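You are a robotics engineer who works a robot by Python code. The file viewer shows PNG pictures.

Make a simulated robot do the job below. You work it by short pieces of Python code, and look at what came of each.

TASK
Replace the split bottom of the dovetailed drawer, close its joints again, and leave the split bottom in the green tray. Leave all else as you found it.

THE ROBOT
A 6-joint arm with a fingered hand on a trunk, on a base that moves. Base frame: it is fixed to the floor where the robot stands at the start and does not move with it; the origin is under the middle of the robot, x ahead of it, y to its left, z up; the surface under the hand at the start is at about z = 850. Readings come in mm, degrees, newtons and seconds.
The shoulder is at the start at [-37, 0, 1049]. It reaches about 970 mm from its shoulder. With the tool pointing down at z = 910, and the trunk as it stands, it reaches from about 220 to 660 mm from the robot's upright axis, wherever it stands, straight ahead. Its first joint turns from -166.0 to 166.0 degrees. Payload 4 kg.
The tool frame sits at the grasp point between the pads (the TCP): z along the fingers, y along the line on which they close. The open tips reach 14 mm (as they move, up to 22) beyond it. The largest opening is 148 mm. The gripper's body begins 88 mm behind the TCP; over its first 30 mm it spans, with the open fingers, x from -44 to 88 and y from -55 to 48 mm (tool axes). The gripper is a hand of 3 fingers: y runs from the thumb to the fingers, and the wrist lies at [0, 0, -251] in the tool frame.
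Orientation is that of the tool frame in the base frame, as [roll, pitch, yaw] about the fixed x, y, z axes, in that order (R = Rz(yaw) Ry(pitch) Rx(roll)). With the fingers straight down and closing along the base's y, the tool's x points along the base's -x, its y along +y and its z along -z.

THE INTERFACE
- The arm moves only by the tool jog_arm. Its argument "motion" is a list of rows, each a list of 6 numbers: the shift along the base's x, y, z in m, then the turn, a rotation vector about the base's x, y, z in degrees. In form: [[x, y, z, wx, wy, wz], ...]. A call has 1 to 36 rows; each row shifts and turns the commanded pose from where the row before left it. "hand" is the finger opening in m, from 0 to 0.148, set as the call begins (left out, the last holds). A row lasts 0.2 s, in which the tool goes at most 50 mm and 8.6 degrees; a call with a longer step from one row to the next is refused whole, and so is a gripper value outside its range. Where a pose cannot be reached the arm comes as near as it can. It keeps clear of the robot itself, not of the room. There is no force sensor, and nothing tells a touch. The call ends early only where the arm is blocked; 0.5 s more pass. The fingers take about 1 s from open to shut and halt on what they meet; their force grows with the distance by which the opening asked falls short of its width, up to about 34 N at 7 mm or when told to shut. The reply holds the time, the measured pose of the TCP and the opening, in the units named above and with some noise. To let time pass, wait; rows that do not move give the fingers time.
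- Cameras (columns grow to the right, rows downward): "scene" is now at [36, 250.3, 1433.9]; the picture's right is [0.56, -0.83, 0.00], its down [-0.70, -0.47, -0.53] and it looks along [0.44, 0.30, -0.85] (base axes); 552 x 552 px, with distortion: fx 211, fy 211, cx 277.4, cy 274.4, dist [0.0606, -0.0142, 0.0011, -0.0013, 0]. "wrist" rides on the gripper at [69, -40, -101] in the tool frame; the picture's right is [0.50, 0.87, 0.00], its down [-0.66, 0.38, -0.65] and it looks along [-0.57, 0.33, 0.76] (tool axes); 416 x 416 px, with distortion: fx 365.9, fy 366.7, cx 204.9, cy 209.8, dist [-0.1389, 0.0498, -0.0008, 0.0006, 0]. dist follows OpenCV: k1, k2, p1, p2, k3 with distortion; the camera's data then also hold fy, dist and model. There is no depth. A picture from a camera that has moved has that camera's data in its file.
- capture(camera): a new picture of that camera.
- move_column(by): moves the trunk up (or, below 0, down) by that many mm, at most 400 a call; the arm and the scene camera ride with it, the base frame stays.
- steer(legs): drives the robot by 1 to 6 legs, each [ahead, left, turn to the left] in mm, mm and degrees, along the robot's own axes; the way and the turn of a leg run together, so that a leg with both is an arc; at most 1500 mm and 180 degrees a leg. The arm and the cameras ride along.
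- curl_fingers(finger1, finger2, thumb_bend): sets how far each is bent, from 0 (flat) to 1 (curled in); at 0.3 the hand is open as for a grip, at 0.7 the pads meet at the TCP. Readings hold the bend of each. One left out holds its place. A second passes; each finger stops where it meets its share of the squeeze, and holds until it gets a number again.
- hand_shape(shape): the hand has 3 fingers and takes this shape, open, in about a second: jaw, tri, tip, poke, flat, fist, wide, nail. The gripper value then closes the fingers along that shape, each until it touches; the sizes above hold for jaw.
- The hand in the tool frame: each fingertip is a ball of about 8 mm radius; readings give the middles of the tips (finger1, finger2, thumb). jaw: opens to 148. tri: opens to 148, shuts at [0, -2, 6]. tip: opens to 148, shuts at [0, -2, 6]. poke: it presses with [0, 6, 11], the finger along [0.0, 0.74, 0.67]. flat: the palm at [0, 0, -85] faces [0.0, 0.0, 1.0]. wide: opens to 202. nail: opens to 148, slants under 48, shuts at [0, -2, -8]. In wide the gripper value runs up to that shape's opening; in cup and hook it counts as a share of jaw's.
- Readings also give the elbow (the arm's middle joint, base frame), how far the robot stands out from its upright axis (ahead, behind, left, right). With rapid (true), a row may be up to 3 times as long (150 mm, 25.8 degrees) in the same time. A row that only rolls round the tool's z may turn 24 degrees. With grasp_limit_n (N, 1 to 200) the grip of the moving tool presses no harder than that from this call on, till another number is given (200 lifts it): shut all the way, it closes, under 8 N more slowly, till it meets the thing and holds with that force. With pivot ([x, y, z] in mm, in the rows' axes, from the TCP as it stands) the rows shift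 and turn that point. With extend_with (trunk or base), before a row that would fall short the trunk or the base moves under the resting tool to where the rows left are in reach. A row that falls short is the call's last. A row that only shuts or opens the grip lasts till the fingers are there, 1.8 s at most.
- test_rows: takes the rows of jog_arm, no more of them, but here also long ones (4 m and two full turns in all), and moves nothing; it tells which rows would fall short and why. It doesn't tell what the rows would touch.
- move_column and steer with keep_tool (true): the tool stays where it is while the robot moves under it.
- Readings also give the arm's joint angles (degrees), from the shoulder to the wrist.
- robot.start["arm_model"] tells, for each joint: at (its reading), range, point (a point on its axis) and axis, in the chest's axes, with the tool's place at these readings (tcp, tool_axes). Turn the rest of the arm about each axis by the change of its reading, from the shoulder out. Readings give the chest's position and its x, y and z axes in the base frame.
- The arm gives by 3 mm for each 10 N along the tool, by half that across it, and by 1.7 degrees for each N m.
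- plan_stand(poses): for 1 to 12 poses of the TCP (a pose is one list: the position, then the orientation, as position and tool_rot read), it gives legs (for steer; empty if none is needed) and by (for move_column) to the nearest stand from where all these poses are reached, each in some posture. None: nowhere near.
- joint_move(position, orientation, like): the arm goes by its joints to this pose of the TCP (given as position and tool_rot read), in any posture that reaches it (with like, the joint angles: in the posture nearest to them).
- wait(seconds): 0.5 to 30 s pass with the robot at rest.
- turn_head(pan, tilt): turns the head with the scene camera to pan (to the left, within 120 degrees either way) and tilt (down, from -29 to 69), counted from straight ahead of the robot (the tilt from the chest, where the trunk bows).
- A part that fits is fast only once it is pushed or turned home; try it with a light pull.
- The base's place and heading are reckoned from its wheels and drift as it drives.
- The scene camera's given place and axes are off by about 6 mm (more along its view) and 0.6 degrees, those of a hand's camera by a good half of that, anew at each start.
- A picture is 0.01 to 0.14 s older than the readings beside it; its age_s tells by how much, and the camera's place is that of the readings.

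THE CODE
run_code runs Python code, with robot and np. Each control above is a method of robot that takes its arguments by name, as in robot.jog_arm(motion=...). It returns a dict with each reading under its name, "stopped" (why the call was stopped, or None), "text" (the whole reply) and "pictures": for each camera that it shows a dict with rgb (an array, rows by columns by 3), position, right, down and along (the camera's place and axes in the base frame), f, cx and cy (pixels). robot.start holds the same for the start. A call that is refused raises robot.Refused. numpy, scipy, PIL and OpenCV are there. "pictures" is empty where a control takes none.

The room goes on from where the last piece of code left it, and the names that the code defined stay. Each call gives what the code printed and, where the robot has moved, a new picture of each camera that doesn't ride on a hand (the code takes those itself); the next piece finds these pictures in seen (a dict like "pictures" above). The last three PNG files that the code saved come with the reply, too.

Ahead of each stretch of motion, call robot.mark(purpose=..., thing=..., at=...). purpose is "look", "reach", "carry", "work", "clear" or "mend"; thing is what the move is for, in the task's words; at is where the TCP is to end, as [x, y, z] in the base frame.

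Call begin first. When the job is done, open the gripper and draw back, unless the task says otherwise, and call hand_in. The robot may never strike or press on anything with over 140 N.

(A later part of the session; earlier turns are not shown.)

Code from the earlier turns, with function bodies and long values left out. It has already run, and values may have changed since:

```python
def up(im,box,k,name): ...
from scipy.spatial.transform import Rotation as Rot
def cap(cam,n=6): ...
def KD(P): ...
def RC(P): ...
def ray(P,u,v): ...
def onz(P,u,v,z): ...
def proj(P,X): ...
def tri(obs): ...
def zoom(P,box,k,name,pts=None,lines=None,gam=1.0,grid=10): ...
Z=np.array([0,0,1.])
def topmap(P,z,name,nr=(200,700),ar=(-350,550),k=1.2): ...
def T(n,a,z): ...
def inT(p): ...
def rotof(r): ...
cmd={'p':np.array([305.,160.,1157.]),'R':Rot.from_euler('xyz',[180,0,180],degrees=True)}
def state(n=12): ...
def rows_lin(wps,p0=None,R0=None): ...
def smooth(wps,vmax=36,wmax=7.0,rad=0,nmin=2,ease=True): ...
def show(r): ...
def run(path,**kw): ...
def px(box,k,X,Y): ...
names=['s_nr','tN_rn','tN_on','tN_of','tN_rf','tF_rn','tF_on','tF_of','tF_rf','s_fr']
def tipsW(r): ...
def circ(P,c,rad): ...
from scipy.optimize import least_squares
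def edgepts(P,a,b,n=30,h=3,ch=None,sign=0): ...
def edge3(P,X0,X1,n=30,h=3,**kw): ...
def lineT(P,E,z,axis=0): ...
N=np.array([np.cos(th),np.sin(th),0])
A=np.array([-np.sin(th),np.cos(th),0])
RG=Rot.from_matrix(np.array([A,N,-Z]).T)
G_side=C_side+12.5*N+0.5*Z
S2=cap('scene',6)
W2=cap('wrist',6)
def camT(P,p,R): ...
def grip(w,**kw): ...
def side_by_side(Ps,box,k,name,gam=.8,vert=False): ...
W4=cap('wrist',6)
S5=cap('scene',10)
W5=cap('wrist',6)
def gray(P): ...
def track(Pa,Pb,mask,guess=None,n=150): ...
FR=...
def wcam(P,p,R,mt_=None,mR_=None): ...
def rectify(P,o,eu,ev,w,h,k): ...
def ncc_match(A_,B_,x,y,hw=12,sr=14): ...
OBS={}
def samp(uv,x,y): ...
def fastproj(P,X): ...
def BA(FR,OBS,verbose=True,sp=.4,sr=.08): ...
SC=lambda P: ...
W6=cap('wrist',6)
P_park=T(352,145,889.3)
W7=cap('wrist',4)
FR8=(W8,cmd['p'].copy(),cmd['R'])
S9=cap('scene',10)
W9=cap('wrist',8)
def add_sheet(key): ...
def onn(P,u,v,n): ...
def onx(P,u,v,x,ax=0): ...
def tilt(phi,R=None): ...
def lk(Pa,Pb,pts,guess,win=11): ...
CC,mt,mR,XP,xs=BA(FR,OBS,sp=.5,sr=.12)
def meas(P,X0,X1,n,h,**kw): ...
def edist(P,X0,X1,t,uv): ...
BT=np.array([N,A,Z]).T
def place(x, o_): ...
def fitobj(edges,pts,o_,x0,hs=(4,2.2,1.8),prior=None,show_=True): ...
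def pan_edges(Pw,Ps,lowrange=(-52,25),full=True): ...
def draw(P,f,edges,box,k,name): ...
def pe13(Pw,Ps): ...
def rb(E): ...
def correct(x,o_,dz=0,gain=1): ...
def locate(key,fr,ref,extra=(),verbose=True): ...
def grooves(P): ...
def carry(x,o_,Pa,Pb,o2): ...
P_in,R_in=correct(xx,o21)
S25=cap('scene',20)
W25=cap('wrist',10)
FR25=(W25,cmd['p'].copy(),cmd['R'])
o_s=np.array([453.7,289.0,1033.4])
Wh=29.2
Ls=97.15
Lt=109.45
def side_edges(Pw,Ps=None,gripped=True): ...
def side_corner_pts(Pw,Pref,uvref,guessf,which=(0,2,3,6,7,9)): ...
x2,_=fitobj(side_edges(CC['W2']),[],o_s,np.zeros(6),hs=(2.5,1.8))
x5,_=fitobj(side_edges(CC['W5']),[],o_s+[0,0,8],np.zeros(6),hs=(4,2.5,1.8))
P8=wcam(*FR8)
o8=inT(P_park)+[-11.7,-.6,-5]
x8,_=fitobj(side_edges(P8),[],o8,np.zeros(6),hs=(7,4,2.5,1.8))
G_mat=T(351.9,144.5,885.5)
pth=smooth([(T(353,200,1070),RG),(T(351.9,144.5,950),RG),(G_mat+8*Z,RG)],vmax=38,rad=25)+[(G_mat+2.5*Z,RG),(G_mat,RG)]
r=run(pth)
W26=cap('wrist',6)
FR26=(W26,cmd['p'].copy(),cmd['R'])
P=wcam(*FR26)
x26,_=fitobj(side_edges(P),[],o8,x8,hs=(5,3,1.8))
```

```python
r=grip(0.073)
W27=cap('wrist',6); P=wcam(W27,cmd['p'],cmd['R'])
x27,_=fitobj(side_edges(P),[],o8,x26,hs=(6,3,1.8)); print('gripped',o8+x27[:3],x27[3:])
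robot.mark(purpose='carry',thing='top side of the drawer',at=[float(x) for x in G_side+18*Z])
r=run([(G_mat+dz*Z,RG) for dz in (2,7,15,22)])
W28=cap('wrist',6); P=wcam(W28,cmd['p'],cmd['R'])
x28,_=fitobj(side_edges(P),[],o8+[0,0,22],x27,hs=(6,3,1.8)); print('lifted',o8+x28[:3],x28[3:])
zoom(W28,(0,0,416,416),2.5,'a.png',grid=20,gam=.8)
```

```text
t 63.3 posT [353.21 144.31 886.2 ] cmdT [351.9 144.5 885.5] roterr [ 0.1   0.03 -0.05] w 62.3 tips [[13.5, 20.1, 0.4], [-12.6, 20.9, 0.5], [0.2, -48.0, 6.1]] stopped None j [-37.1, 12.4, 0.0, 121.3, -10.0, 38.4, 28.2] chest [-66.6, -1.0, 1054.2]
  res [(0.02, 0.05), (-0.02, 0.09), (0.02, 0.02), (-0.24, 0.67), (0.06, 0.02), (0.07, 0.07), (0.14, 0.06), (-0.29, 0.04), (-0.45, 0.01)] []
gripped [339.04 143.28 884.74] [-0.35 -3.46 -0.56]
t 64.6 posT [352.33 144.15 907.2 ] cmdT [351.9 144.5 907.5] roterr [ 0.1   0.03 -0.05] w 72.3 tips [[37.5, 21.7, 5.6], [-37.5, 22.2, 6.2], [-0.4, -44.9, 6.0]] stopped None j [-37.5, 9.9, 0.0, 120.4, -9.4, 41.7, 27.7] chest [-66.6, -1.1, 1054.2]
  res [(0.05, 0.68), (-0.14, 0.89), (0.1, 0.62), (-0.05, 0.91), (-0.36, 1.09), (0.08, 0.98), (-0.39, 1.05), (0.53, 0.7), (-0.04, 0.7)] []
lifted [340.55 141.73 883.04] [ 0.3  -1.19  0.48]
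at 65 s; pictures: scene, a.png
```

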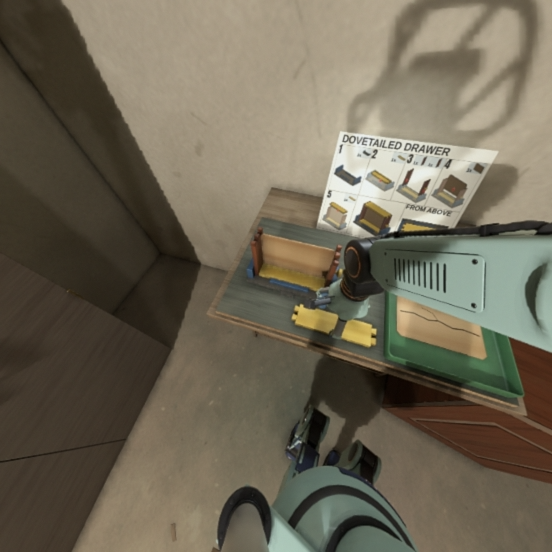

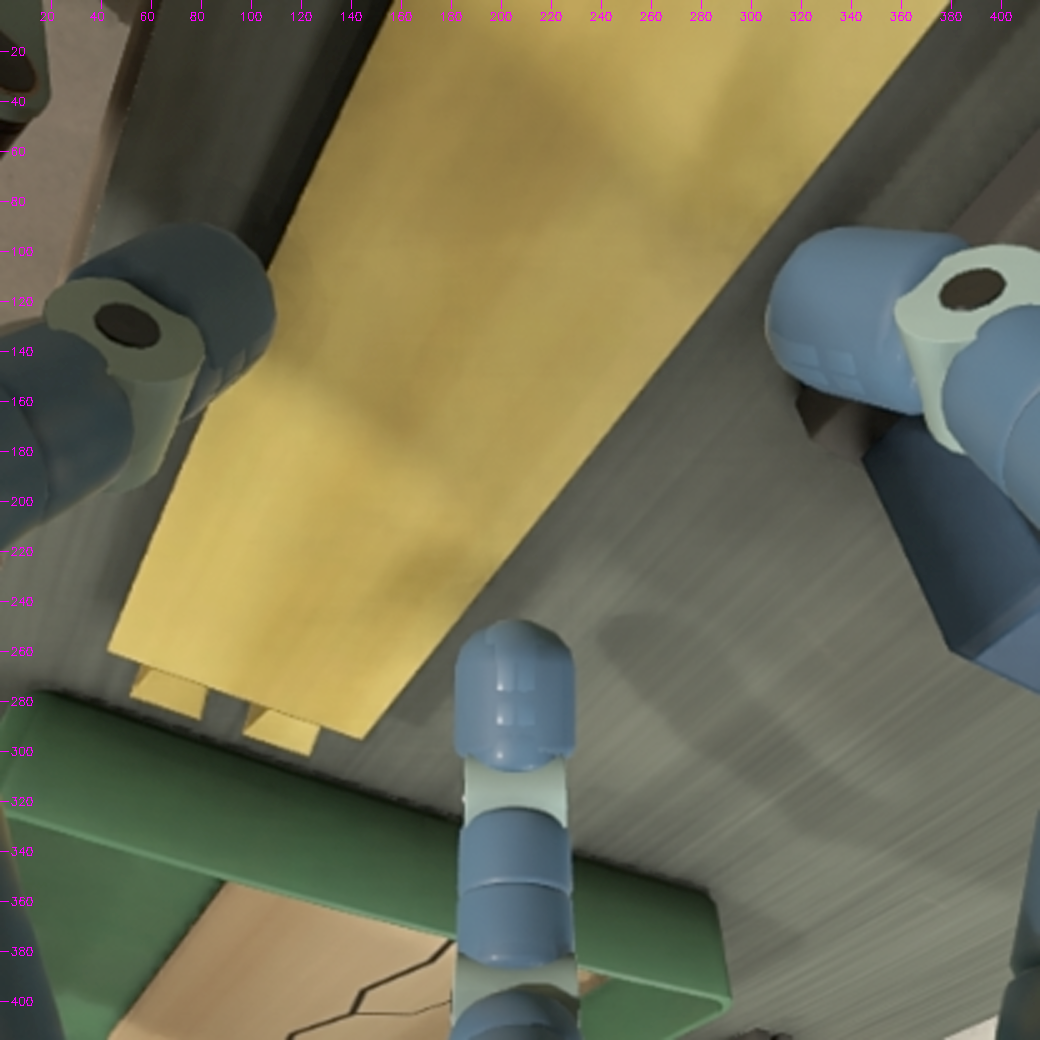

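```python
W28b=cap('wrist',8); P=wcam(W28b,cmd['p'],cmd['R'])
x28,_=fitobj(side_edges(P),[],o8,x26,hs=(9,6,3,1.8)); print('on mat',o8+x28[:3],x28[3:])
draw(P,place(x28,o8),side_edges(P),(0,0,416,416),2,'a.png')
zoom(W27,(0,0,416,416),2,'b.png',grid=20,gam=.8)
```

```text
res [(0.02, 0.07), (-0.04, 0.03), (-0.04, 0.04), (-0.01, 0.05), (0.01, 0.01), (0.02, 0.05), (0.08, 0.03), (-0.11, 0.04), (-0.13, 0.01)] []
on mat [341.31 143.57 883.22] [-0.36  0.1  -0.43]
at 65 s; pictures: a.png, b.png
```

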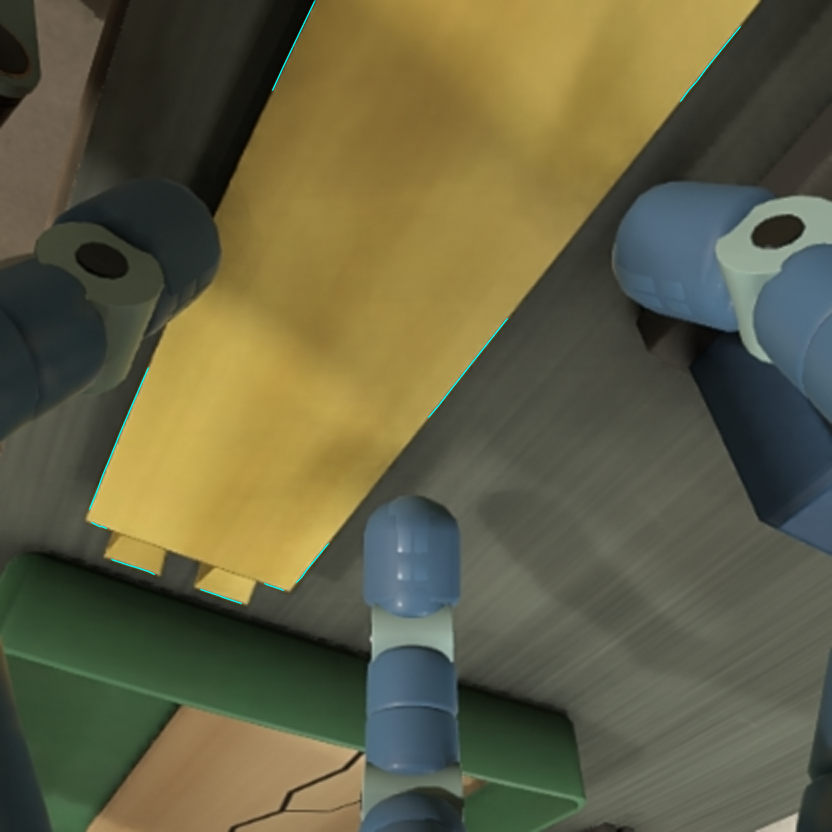

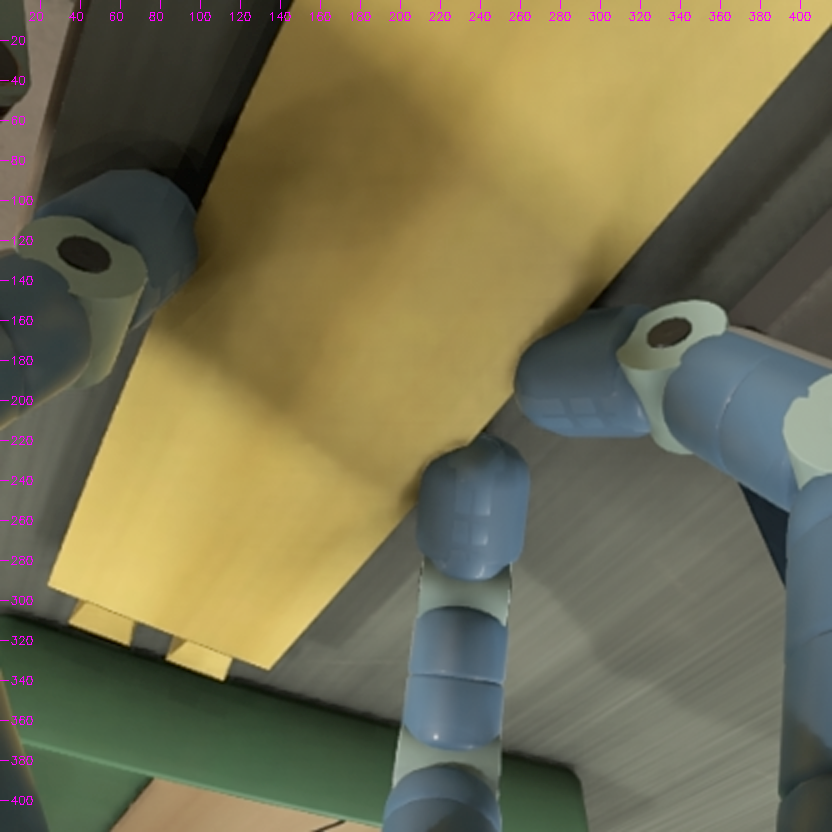

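```python
G_mat=T(353.3,144.3,885.0)
robot.mark(purpose='mend',thing='top side of the drawer',at=[float(x) for x in G_mat])
r=run([(G_mat+dz*Z,RG) for dz in (21.5,19,13,6,2,0)],hand=0.098)
r=grip(0.078,grasp_limit_n=8)
W29=cap('wrist',6); P=wcam(W29,cmd['p'],cmd['R'])
x29,_=fitobj(side_edges(P),[],o8,x28,hs=(6,3,1.8)); print('gripped',o8+x29[:3],x29[3:])
zoom(W29,(0,0,416,416),2.5,'a.png',grid=20,gam=.8)
```

```text
t 66.2 posT [354.57 143.28 885.2 ] cmdT [353.3 144.3 885. ] roterr [ 0.03 -0.1  -0.05] w 97.0 tips [[48.9, 28.4, 5.8], [-48.9, 28.1, 7.0], [0.2, -56.7, 5.8]] stopped None j [-37.0, 12.6, 0.0, 121.2, -10.2, 38.3, 28.2] chest [-66.7, -1.0, 1054.2]
t 67.7 posT [354.66 142.52 884.8 ] cmdT [353.3 144.3 885. ] roterr [ 0.1   0.03 -0.05] w 73.8 tips [[33.8, 21.8, 5.1], [-36.9, 23.3, 4.1], [0.2, -47.3, 5.7]] stopped None j [-36.9, 12.6, 0.0, 121.2, -10.0, 38.2, 28.0] chest [-66.6, -1.0, 1054.2]
  res [(0.01, 0.05), (0.01, 0.12), (-0.04, 0.03), (0.0, 0.11), (0.02, 0.02), (0.05, 0.06), (0.1, 0.06), (-0.17, 0.02), (-0.2, 0.03)] []
gripped [342.   144.11 884.03] [-0.31  0.03 -0.3 ]
at 68 s; pictures: scene, a.png
```

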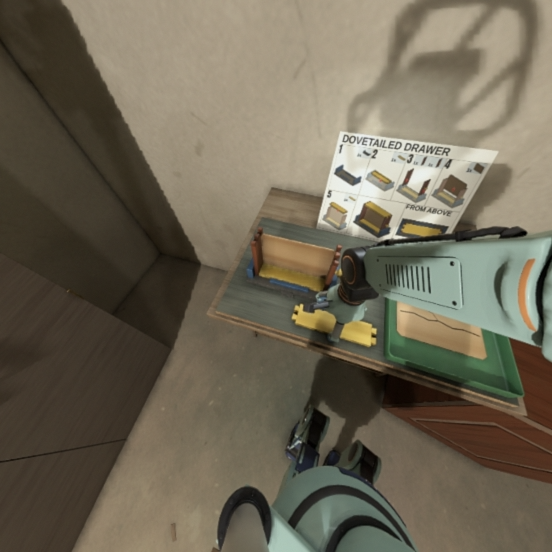

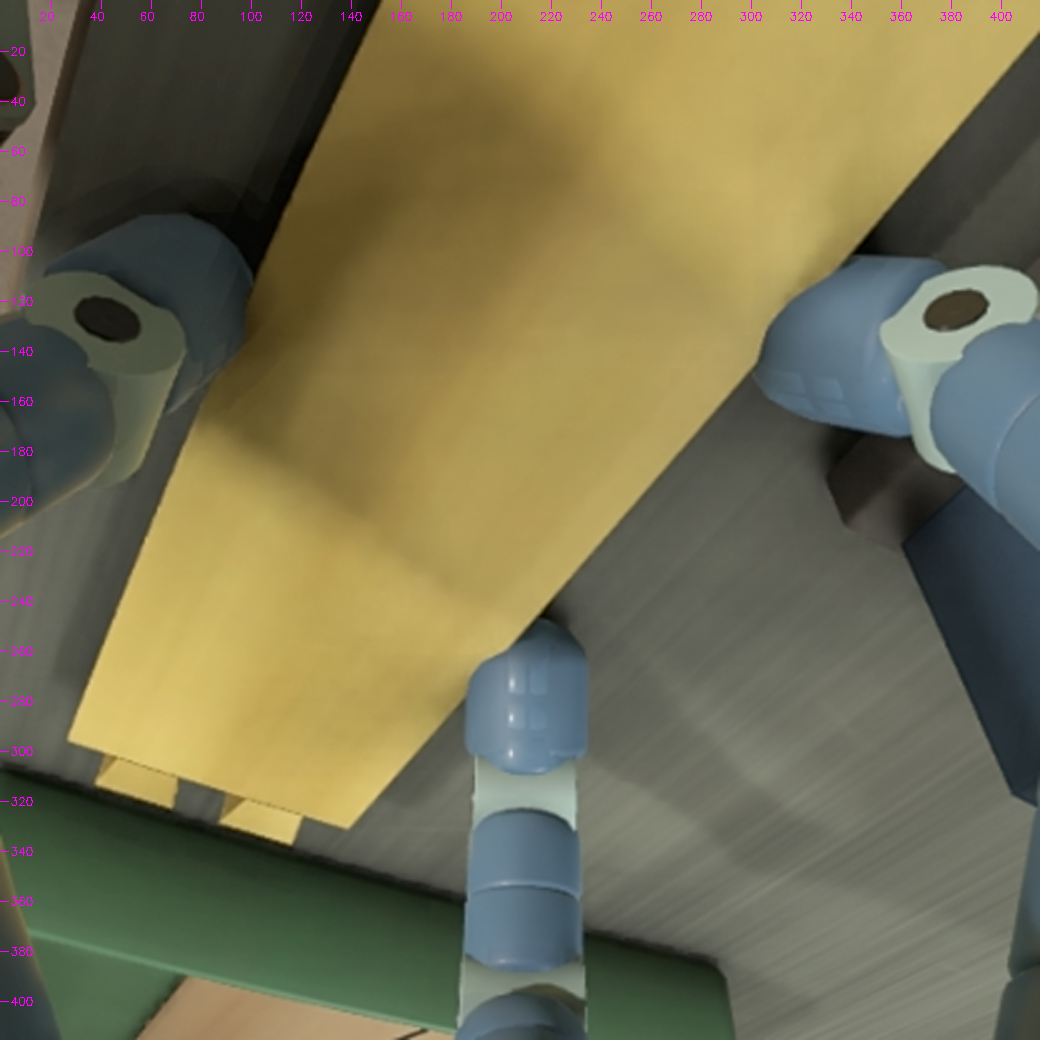

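```python
robot.mark(purpose='carry',thing='top side of the drawer',at=[float(x) for x in G_side+18*Z])
r=run([(G_mat+dz*Z,RG) for dz in (1,4,10,17,22)],hand=0.074)
W30=cap('wrist',6); P=wcam(W30,cmd['p'],cmd['R'])
x30,_=fitobj(side_edges(P),[],o8+[0,0,22],x29,hs=(6,3,1.8)); print('lifted',o8+[0,0,22]+x30[:3],x30[3:])
zoom(W30,(0,0,416,416),2.5,'a.png',grid=20,gam=.8)
```

```text
t 69.2 posT [355.   142.95 907.  ] cmdT [353.3 144.3 907. ] roterr [ 0.12 -0.07 -0.05] w 73.9 tips [[37.9, 23.0, 5.8], [-38.9, 23.1, 5.9], [-0.4, -45.1, 5.4]] stopped None j [-37.2, 10.1, 0.0, 120.1, -9.3, 41.8, 27.4] chest [-66.6, -1.0, 1054.2]
  res [(0.01, 0.63), (-0.0, 0.06), (0.05, 1.03), (-0.46, 1.09), (-0.01, 1.04), (0.35, 0.95), (0.31, 0.88), (-0.39, 0.57), (-0.14, 0.66)] []
lifted [341.71 135.76 901.38] [ 0.24 -4.62 -0.31]
at 69 s; pictures: scene, a.png
```

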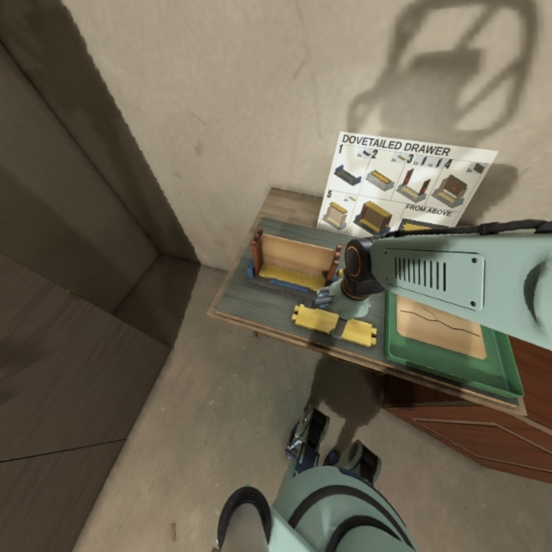

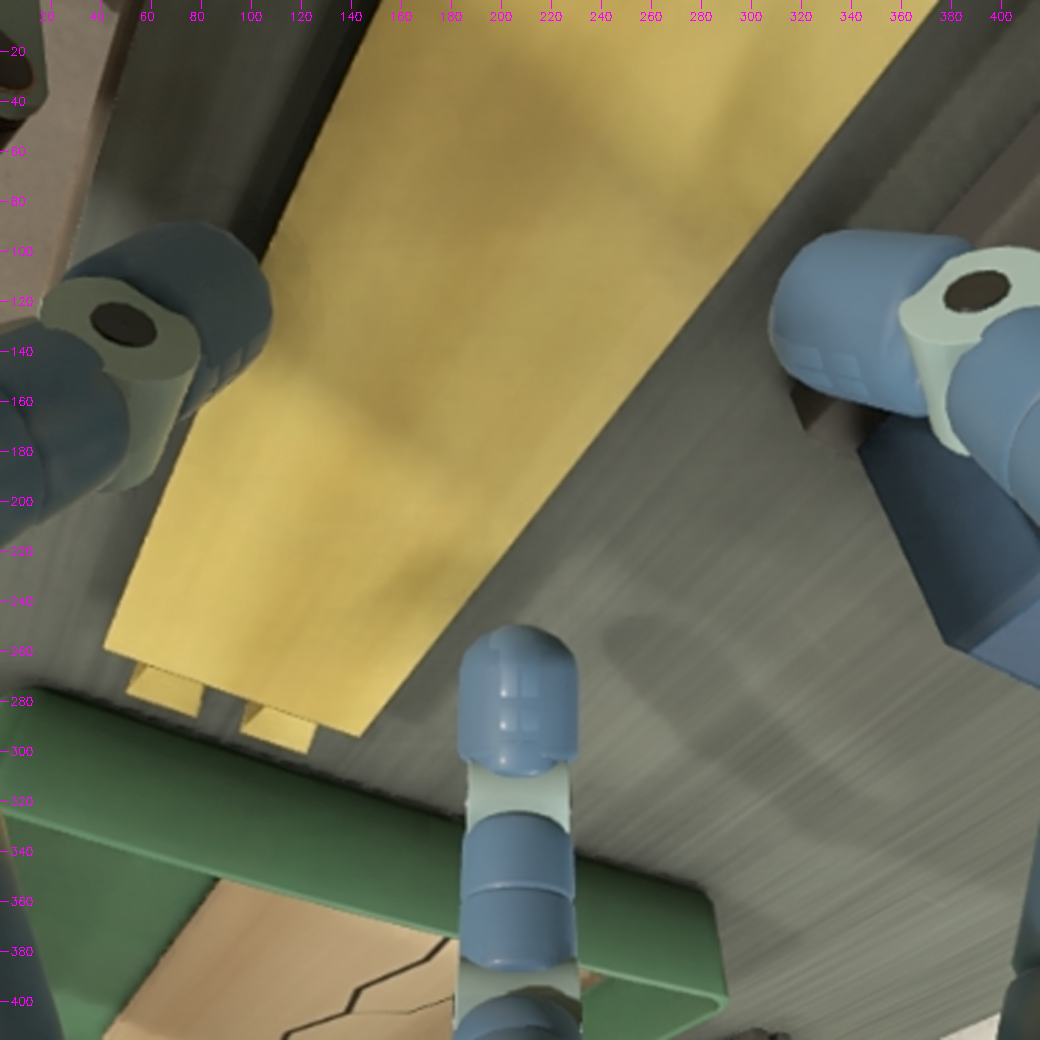

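```python
W30b=cap('wrist',8); P=wcam(W30b,cmd['p'],cmd['R'])
x30,_=fitobj(side_edges(P),[],o8,x28,hs=(9,6,3,1.8)); print('on mat',o8+x30[:3],x30[3:])
HC=wcam(W30b,np.zeros(3),Rot.identity())
def silh(P,c,r0,angs):
    out=[]
    for a in np.radians(angs):
        d=np.array([np.cos(a),np.sin(a)]); q=np.array(c)+r0*d; out.append(edgepts(P,q,q+np.array([-d[1],d[0]]),1,5,ch=[-1,0,1])[0])
    return np.array(out)
def sph(uv,mk):
    D=np.array([ray(HC,*u) for u in uv])
    def f(x):
        v=mk(x)-HC['position']; return np.linalg.norm(np.cross(D,v),axis=1)-x[2]
    s_=least_squares(f,[45,5,9]); return mk(s_.x),s_.x[2],np.std(s_.fun)
uvT=silh(W30b,(77,121),31,np.linspace(-100,50,22)); print('thumb',sph(uvT,lambda x:np.array([0,-x[0],x[1]])))
uvF=silh(W30b,(339,124),32,np.linspace(110,265,22)); print('finger1',sph(uvF,lambda x:np.array([.866*x[0],.5*x[0],x[1]])))
zoom(W30b,(0,70,416,200),3,'a.png',pts=np.r_[uvT,uvF],grid=20,gam=.7)
for nm,Pk in [('W4',W4),('W5',W5),('W6',W6),('W7',W7),('W29',W29)]:
    Pq=wcam(Pk,T(0,0,0),RG); x,_=fitobj(side_edges(Pq),[],np.array([-12,-.6,-2.]),np.zeros(6),hs=(5,3,1.8),show_=False); print(nm,'in hand',x[:3]+[-12,-.6,-2],x[3:])
```

```text
res [(0.02, 0.06), (-0.04, 0.08), (-0.04, 0.04), (-0.01, 0.03), (0.02, 0.02), (0.04, 0.06), (0.11, 0.05), (-0.15, 0.03), (-0.13, 0.01)] []
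on mat [341.49 144.2  882.99] [-0.36  0.11 -0.29]
thumb (array([  0.  , -46.44,   4.76]), np.float64(10.25479054872151), np.float64(0.3492870766274221))
finger1 (array([42.14, 24.33,  0.94]), np.float64(10.271407574011882), np.float64(0.1133308296984082))
W4 in hand [-12.09  -0.71  -1.11] [-0.2   0.34 -0.12]
W5 in hand [-12.    -0.8   -1.83] [-0.18  0.45 -0.27]
W6 in hand [-11.71  -0.88  -2.69] [ 0.11  1.83 -0.29]
W7 in hand [-11.82  -0.96  -3.  ] [-0.19  1.64 -0.3 ]
W29 in hand [-11.3   -0.18  -0.97] [-0.32  0.03 -0.3 ]
at 69 s; pictures: a.png
```

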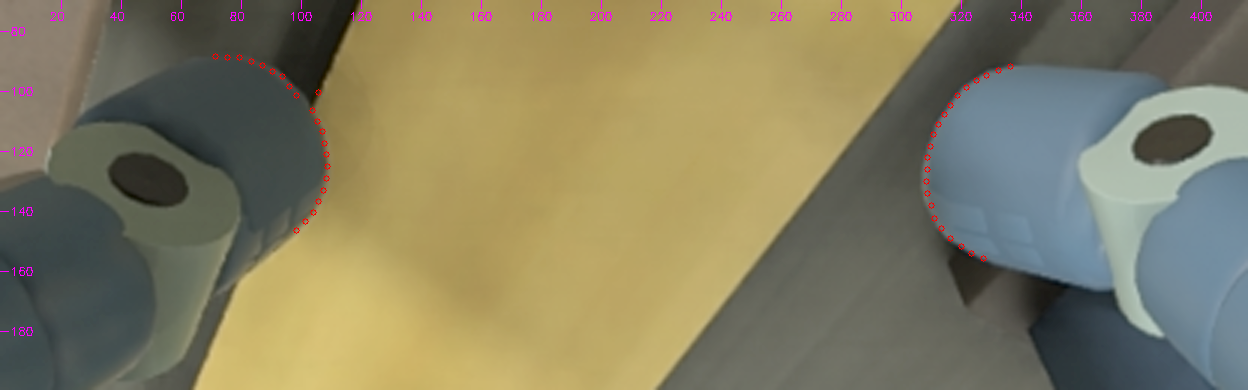

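```python
G_mat=T(353.6,144.6,884.4)
robot.mark(purpose='mend',thing='top side of the drawer',at=[float(x) for x in G_mat])
r=run([(G_mat+dz*Z,RG) for dz in (22,19.5,13,6,2,0)],hand=0.095,grasp_limit_n=14)
W31=cap('wrist',6); P=wcam(W31,cmd['p'],cmd['R'])
x31,_=fitobj(side_edges(P),[],o8,x30,hs=(6,3,1.8)); print('before',o8+x31[:3],x31[3:])
r=robot.curl_fingers(finger1=0.485,finger2=0.485,thumb_bend=0.6); show(r); print(r['bend'])
def inhand(Pk,x0=None,hs=(6,3,1.8)):
    oh=np.array([-12,-.6,-2.]); Pq=wcam(Pk,T(0,0,0),RG); x,_=fitobj(side_edges(Pq),[],oh,np.zeros(6) if x0 is None else x0,hs=hs); print('in hand',x[:3]+oh,x[3:]); return x
W32=cap('wrist',6); h32=inhand(W32)
zoom(W32,(0,0,416,416),2.5,'a.png',grid=20,gam=.8)
```

```text
t 71.1 posT [354.34 143.56 886.2 ] cmdT [353.6 144.6 884.4] roterr [ 0.03 -0.1  -0.05] w 94.2 tips [[47.1, 27.7, 6.6], [-48.5, 27.6, 5.7], [-0.1, -55.3, 6.7]] stopped None j [-36.9, 12.6, 0.0, 121.1, -10.1, 38.3, 28.1] chest [-66.6, -0.9, 1054.2]
  res [(0.03, 0.05), (-0.0, 0.06), (-0.02, 0.01), (-0.03, 0.03), (0.0, 0.2), (0.05, 0.05), (0.11, 0.04), (-0.19, 0.04), (-0.24, 0.01)] []
before [342.03 144.09 882.9 ] [-0.22  0.12 -0.3 ]
t 72.3 posT [354.34 143.56 885.6 ] cmdT [353.6 144.6 884.4] roterr [0.19 0.06 0.05] w 66.1 tips [[40.8, 25.3, 5.8], [-41.6, 24.4, 5.8], [0.0, -44.0, 7.2]] stopped None j [-36.9, 12.7, 0.0, 120.8, -9.7, 38.7, 27.6] chest [-66.6, -1.1, 1054.2]
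[0.48, 0.49, 0.52]
  res [(0.24, 0.62), (-0.2, 0.45), (-0.52, 0.18), (1.3, 0.04), (-0.9, 0.77), (0.04, 0.04), (0.08, 0.05), (-0.12, 0.05), (-0.11, 0.03)] []
in hand [-10.49  -0.55  -2.6 ] [-0.59 -0.78  0.1 ]
at 72 s; pictures: scene, a.png
```

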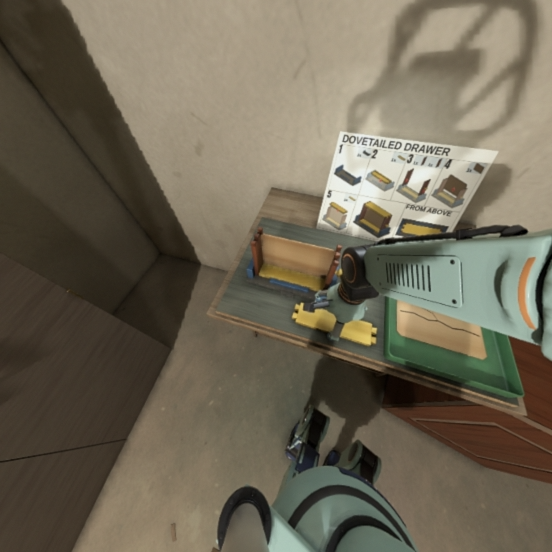

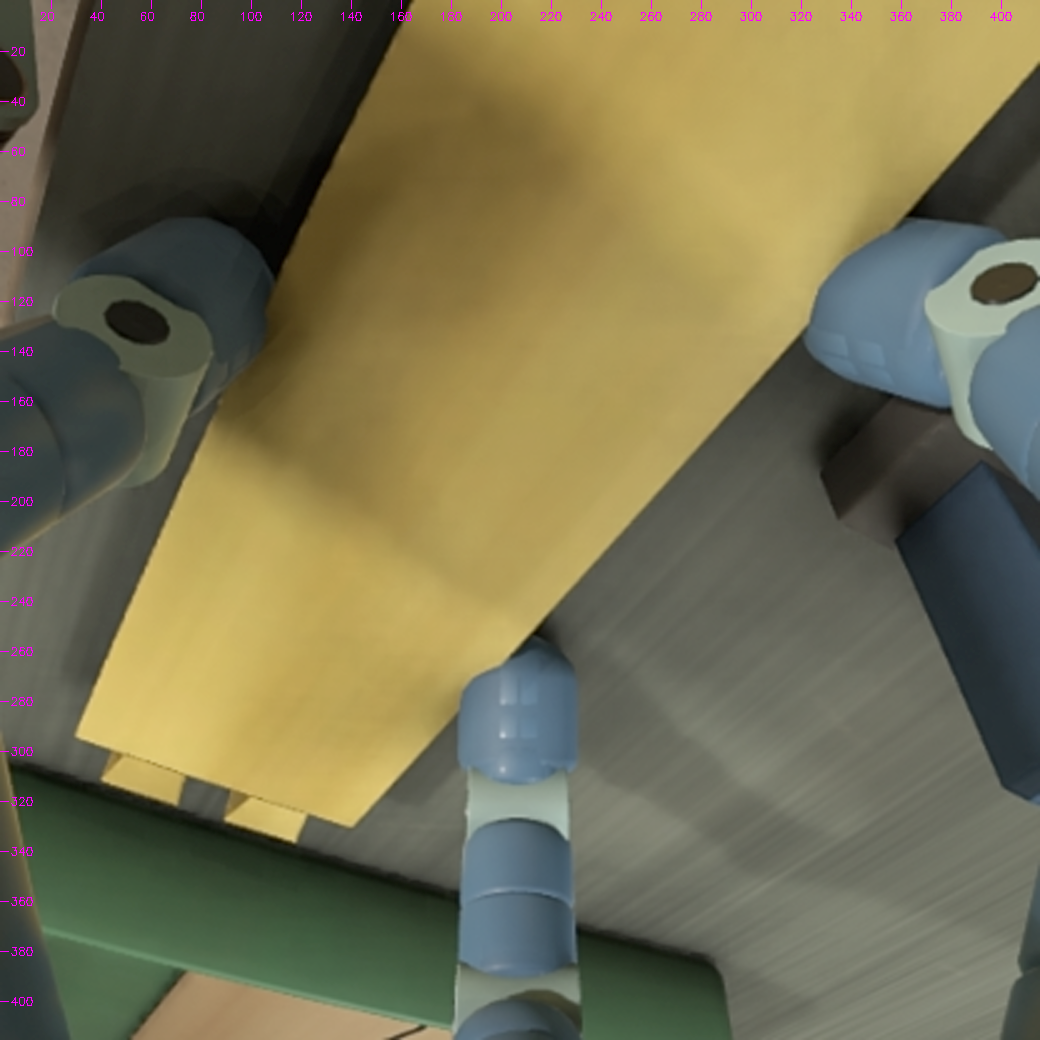

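```python
robot.mark(purpose='carry',thing='top side of the drawer',at=[float(x) for x in G_side+18*Z])
r=run([(G_mat+dz*Z,RG) for dz in (1.5,4,7)]); print(r['bend'])
W33=cap('wrist',6); h33=inhand(W33,np.array([3,0,0,0,0,0.]),hs=(8,5,3,1.8))
zoom(W33,(0,0,416,416),2.5,'a.png',grid=20,gam=.8)
```

```text
t 73.4 posT [354.56 142.87 892.3 ] cmdT [353.6 144.6 891.4] roterr [ 0.28 -0.23 -0.05] w 66.0 tips [[40.8, 25.3, 5.8], [-41.5, 23.3, 5.7], [-0.2, -45.2, 8.4]] stopped None j [-37.0, 11.8, 0.0, 120.9, -9.7, 39.3, 27.8] chest [-66.6, -1.0, 1054.2]
[0.49, 0.49, 0.52]
  res [(0.03, 0.06), (-0.04, 0.15), (-0.01, 0.02), (-0.05, 0.05), (0.06, 0.06), (0.07, 0.06), (0.07, 0.05), (-0.14, 0.04), (-0.27, 0.06)] []
in hand [-9.94 -1.08 -2.58] [-0.38 -0.45 -1.61]
at 73 s; pictures: scene, a.png
```

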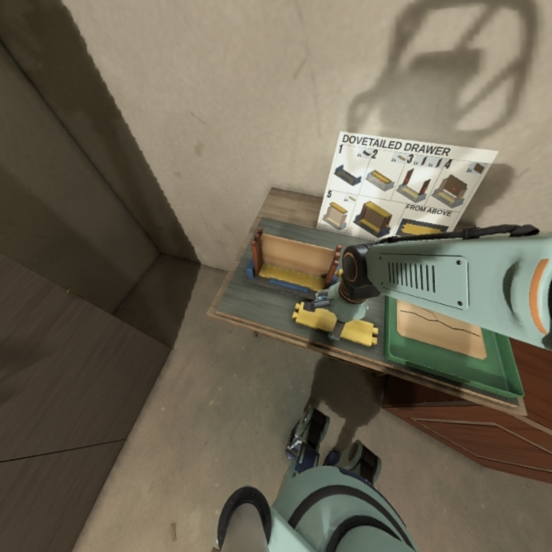

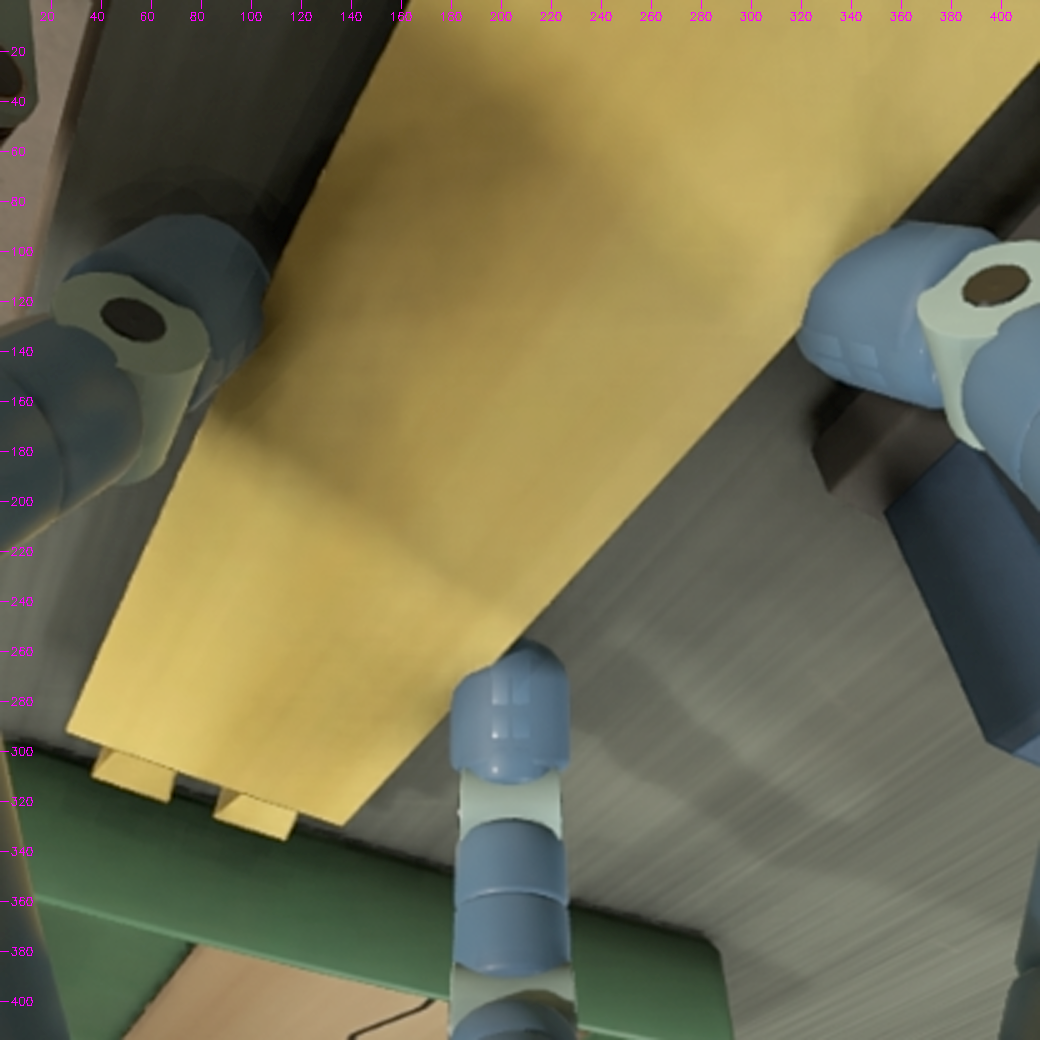

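```python
r=run([(G_mat+dz*Z,RG) for dz in (10,16,23,28)]); print(r['bend'])
W34=cap('wrist',6); h34=inhand(W34,h33,hs=(4,2.5,1.8))
```

```text
t 74.4 posT [353.96 141.9  911.7 ] cmdT [353.6 144.6 912.4] roterr [ 0.28 -0.23 -0.05] w 66.0 tips [[40.8, 25.3, 5.8], [-41.5, 23.3, 5.7], [-0.2, -45.2, 8.4]] stopped None j [-37.3, 9.6, 0.0, 119.9, -9.2, 42.4, 27.4] chest [-66.6, -1.0, 1054.2]
[0.49, 0.49, 0.52]
  res [(0.01, 0.08), (0.0, 0.08), (0.12, 0.07), (-0.18, 0.04), (0.12, 0.05), (0.06, 0.04), (0.05, 0.06), (-0.08, 0.03), (-0.16, 0.07)] []
in hand [-9.94 -1.12 -2.52] [-0.33 -0.48 -1.63]
at 74 s; pictures: scene
```

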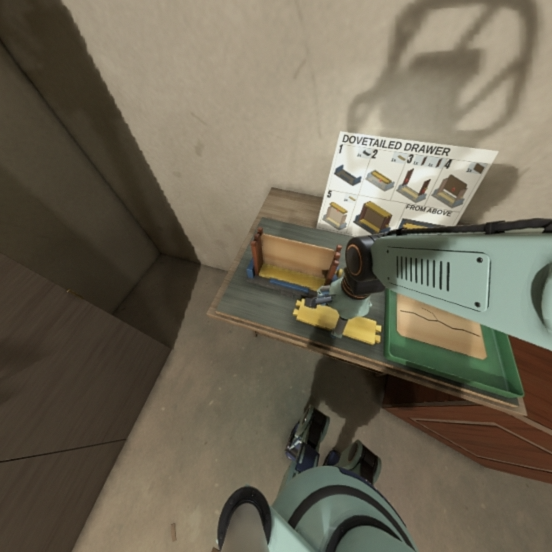

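```python
oh=np.array([-12,-.6,-2.])
x_seat=x2+np.array([0.25,0,0,0,0,0])
def hand_for(h,dz,xs_=None):
    xs_=x_seat if xs_ is None else xs_
    Rd=Rot.from_rotvec(BT@xs_[3:],degrees=True)*Rot.from_rotvec(BT@h[3:],degrees=True).inv()
    return BT@(o_s+xs_[:3])+dz*Z-Rd.apply(BT@(oh+h[:3])),Rd*RG
p_,R_=hand_for(h34,17.5); print(inT(p_),(R_*RG.inv()).as_rotvec(degrees=True))
pth=smooth([(T(353,150,960),RG),(T(353,205,1072),R_),(p_+20*Z-6*N-4*A,R_),(p_,R_)],vmax=28,rad=20)
print(np.array([inT(p) for p,_ in pth]))
r=run(pth)
r35=r;S35=cap('scene',20);W35=cap('wrist',10); FR35=(W35,cmd['p'].copy(),cmd['R'])
h35=inhand(W35,h34,hs=(4,2.5,1.8))
zoom(W35,(0,0,416,416),2.5,'a.png',grid=20,gam=.9)
zoom(S35,(240,200,360,310),9,'b.png')
```

```text
[ 463.85  290.19 1052.94] [0.09 0.39 1.58]
[[ 353.48  145.66  921.78]
 [ 353.25  147.79  940.55]
 [ 353.01  153.46  966.6 ]
 [ 353.    165.17  990.88]
 [ 353.    177.06 1015.11]
 [ 353.    188.96 1039.33]
 [ 353.24  200.91 1063.29]
 [ 366.9   215.77 1072.12]
 [ 388.24  232.29 1072.32]
 [ 409.58  248.81 1072.51]
 [ 430.92  265.34 1072.7 ]
 [ 451.93  281.59 1072.3 ]
 [ 461.13  288.37 1061.72]
 [ 463.85  290.19 1052.94]]
t 77.7 posT [ 465.44  291.36 1053.6 ] cmdT [ 463.85  290.19 1052.94] roterr [ 0.01 -0.04 -0.13] w 65.8 tips [[41.0, 23.7, 6.4], [-41.5, 23.3, 5.7], [-0.2, -45.2, 8.4]] stopped None j [-49.4, 24.8, 0.0, 71.5, -7.6, 77.2, 32.9] chest [-66.5, -0.9, 1054.2]
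  res [(0.02, 0.14), (-0.05, 0.1), (-0.05, 0.04), (0.01, 0.08), (0.03, 0.09), (0.08, 0.06), (0.14, 0.08), (-0.3, 0.03), (-0.42, 0.09)] []
in hand [-10.39  -1.63  -2.08] [ 0.08 -0.82 -1.27]
at 78 s; pictures: scene, a.png, b.png
```

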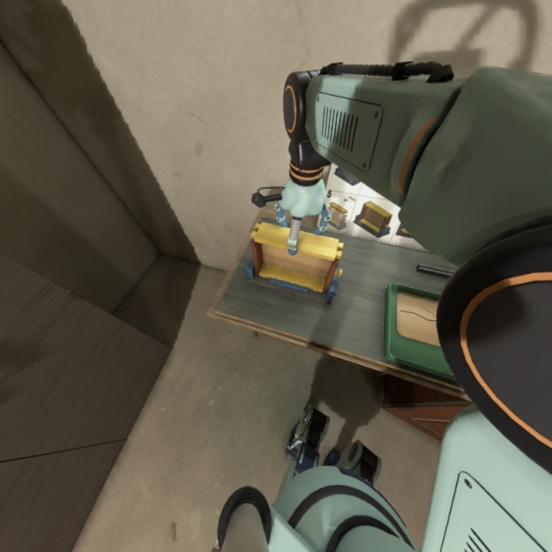

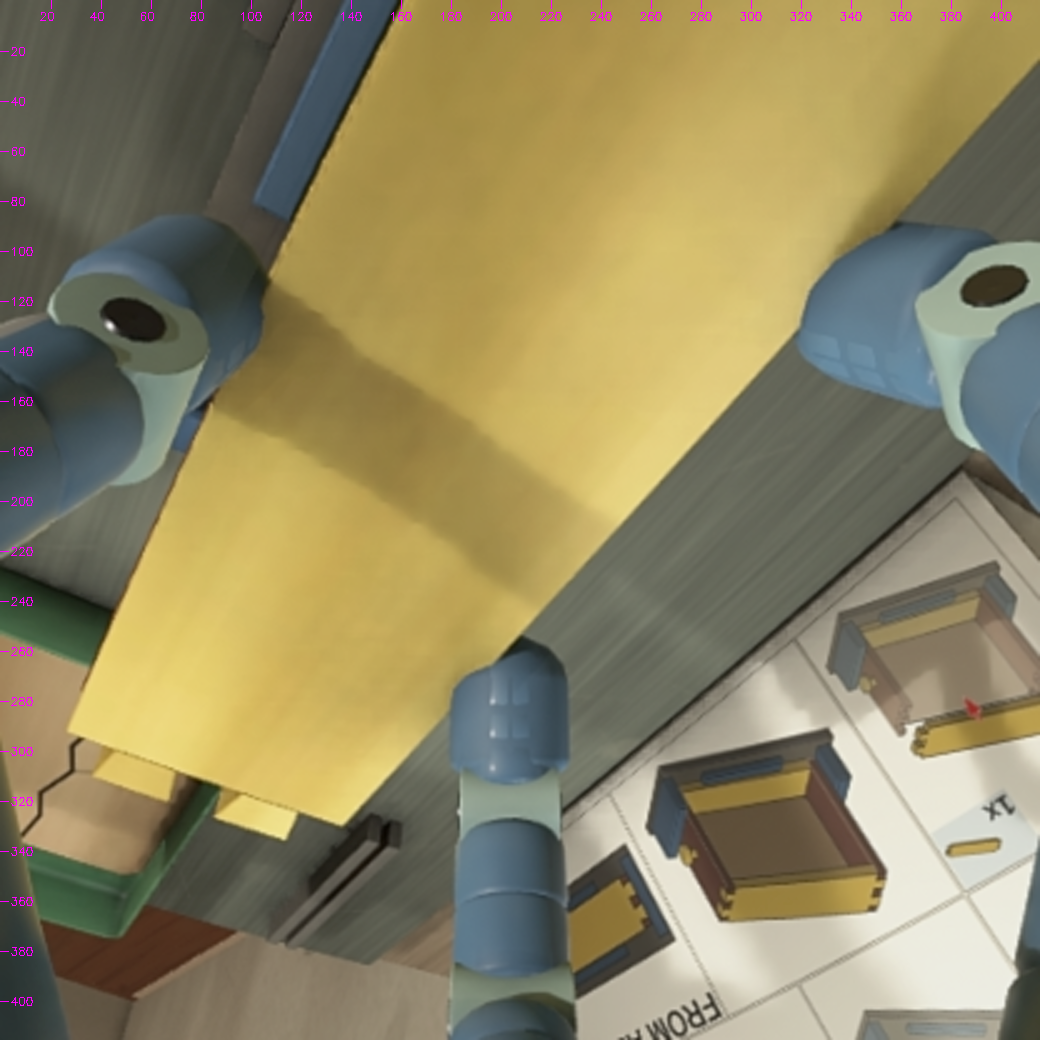

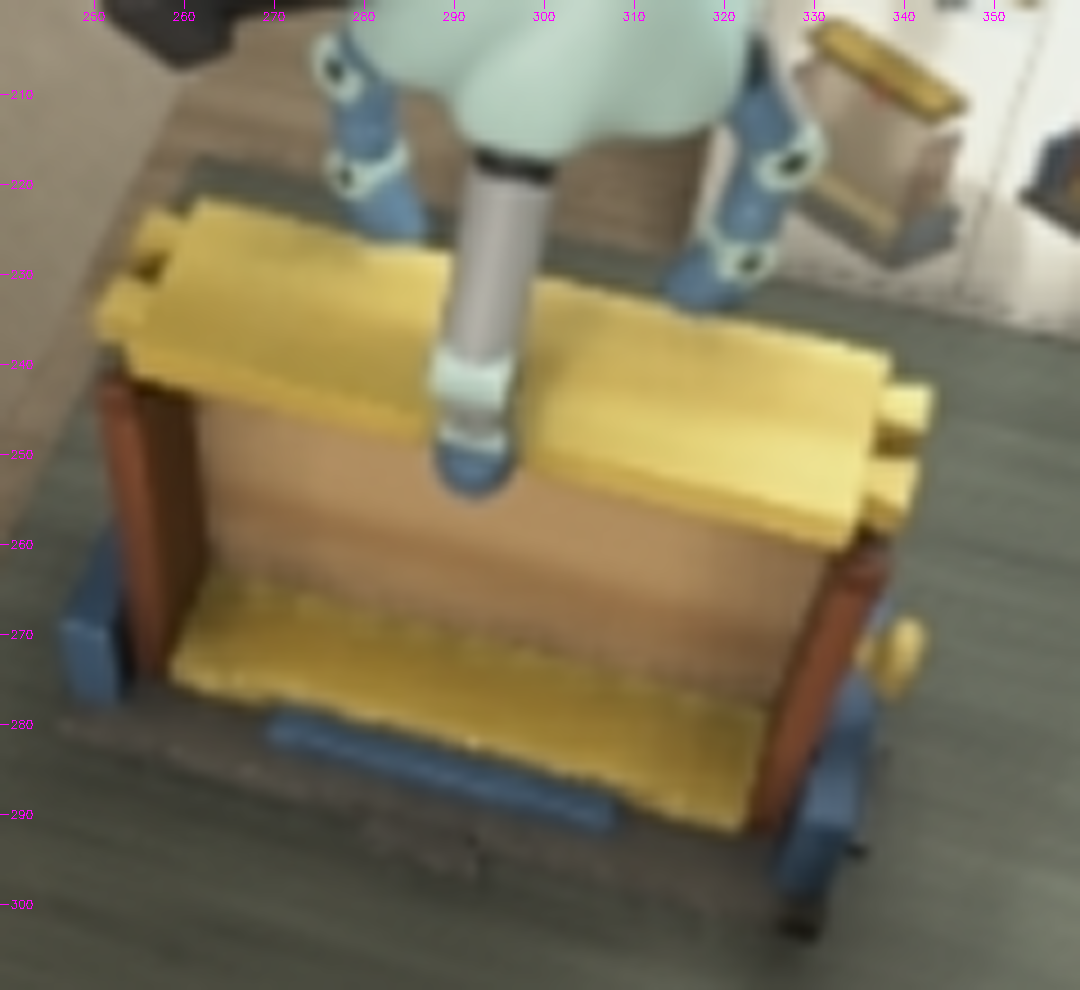

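```python
FR['W4']=FR.get('W4',(W4,G_side,RG))
for nm in ['bar_r']:
    if 'W5' not in OBS[nm]:
        g=fastproj(CC['W5'],XP[nm])[0]+(np.array(OBS[nm]['W2'])-fastproj(CC['W2'],XP[nm])[0]); OBS[nm]['W5']=tuple(lk(W2,W5,[OBS[nm]['W2']],[g])[0])
P5=locate('W5b',FR['W5'],'W2',['bar_r']); P2=locate('W2b',FR['W2'],'W2',['bar_r'])
P=locate('W35',FR35,'W2',['bar_r'])
YB=dict(ch=[.5,.5,-1],sign=0)
def both(Pw,Ps):
    E=side_edges(Pw)
    E+=[(Ps,(Wh,62,0),(Wh,92,0),8,1,.6,YB),(Ps,(Wh,-62,0),(Wh,-92,0),8,1,.6,YB),
        (Ps,(-Wh,40,-12),(-Wh,70,-12),8,.7,.6,YB),(Ps,(-Wh,-30,-12),(-Wh,-75,-12),8,.7,.6,YB),
        (Ps,(8,Lt,0),(18,Lt,0),4,.7,.6,YB),(Ps,(-18,Lt,0),(-8,Lt,0),4,.7,.6,YB),(Ps,(8,-Lt,0),(18,-Lt,0),4,.7,.6,YB),(Ps,(-18,-Lt,0),(-8,-Lt,0),4,.7,.6,YB)]
    return E
a2,_=fitobj(both(P2,SC(S2)),[],o_s,x2,hs=(2.5,1.8)); print('seated   ',a2)
a5,_=fitobj(both(P5,SC(S5)),[],o_s+[0,0,8],x5,hs=(2.5,1.8)); print('on pins  ',a5)
o35=o_s+[0,0,17.5]
w35,_=fitobj(side_edges(P),[],o35,x_seat,hs=(4,2.5,1.8)); print('now wrist',w35)
a35,_=fitobj(both(P,SC(S35)),[],o35,w35,hs=(2.5,1.8)); print('now both ',a35)
draw(SC(S35),place(a35,o35),[],(240,200,360,310),9,'b.png')
side_by_side([W34,W35],(15,270,150,350),7,'a.png',vert=True)
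```

```text
W5b 29 30 hand offset [ 0.17  0.46 -0.34  0.02 -0.39  0.04] res 0.06443368516511327
W2b 29 30 hand offset [-0.05  0.13 -0.17  0.03 -0.27  0.01] res 0.03942646130826688
W35 31 32 hand offset [ 0.29  1.21  0.25  0.21 -0.07 -0.19] res 0.045520119648195134
  res [(0.05, 0.06), (-0.06, 0.08), (-0.11, 0.04), (-0.04, 0.06), (0.04, 0.04), (0.04, 0.05), (0.13, 0.07), (-0.15, 0.08), (-0.22, 0.02), (-0.06, 0.04), (-0.0, 0.06), (-0.07, 0.03), (0.07, 0.03), (-0.41, 0.03), (-0.37, 0.07), (0.03, 0.01), (0.0, 0.03)] []
seated    [ 0.18  0.2  -0.16 -0.18 -0.03 -0.08]
  res [(0.05, 0.07), (-0.02, 0.04), (-0.08, 0.04), (-0.05, 0.06), (0.0, 0.04), (0.0, 0.05), (0.1, 0.03), (-0.05, 0.07), (-0.11, 0.02), (0.02, 0.01), (-0.06, 0.01), (-0.05, 0.02), (-0.08, 0.03), (-0.4, 0.02), (-0.4, 0.03), (0.08, 0.01), (0.01, 0.01)] []
on pins   [-0.07  0.49 -0.99 -0.19  0.12 -0.24]
  res [(0.02, 0.14), (-0.05, 0.1), (-0.05, 0.05), (0.01, 0.08), (0.03, 0.09), (0.08, 0.06), (0.14, 0.08), (-0.3, 0.03), (-0.42, 0.09)] []
now wrist [ 0.09  0.53  0.25  0.5  -0.54  0.12]
  res [(0.1, 0.13), (-0.08, 0.05), (-0.18, 0.04), (-0.04, 0.07), (0.09, 0.09), (0.05, 0.07), (0.22, 0.06), (-0.12, 0.05), (-0.41, 0.08), (-0.1, 0.02), (-0.04, 0.02), (-0.06, 0.02), (-0.03, 0.02), (-0.4, 0.06), (-0.4, 0.01), (-0.03, 0.02), (-0.08, 0.02)] []
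now both  [ 0.08  1.03  0.36  0.41 -0.42  0.1 ]
at 78 s; pictures: b.png, a.png
```

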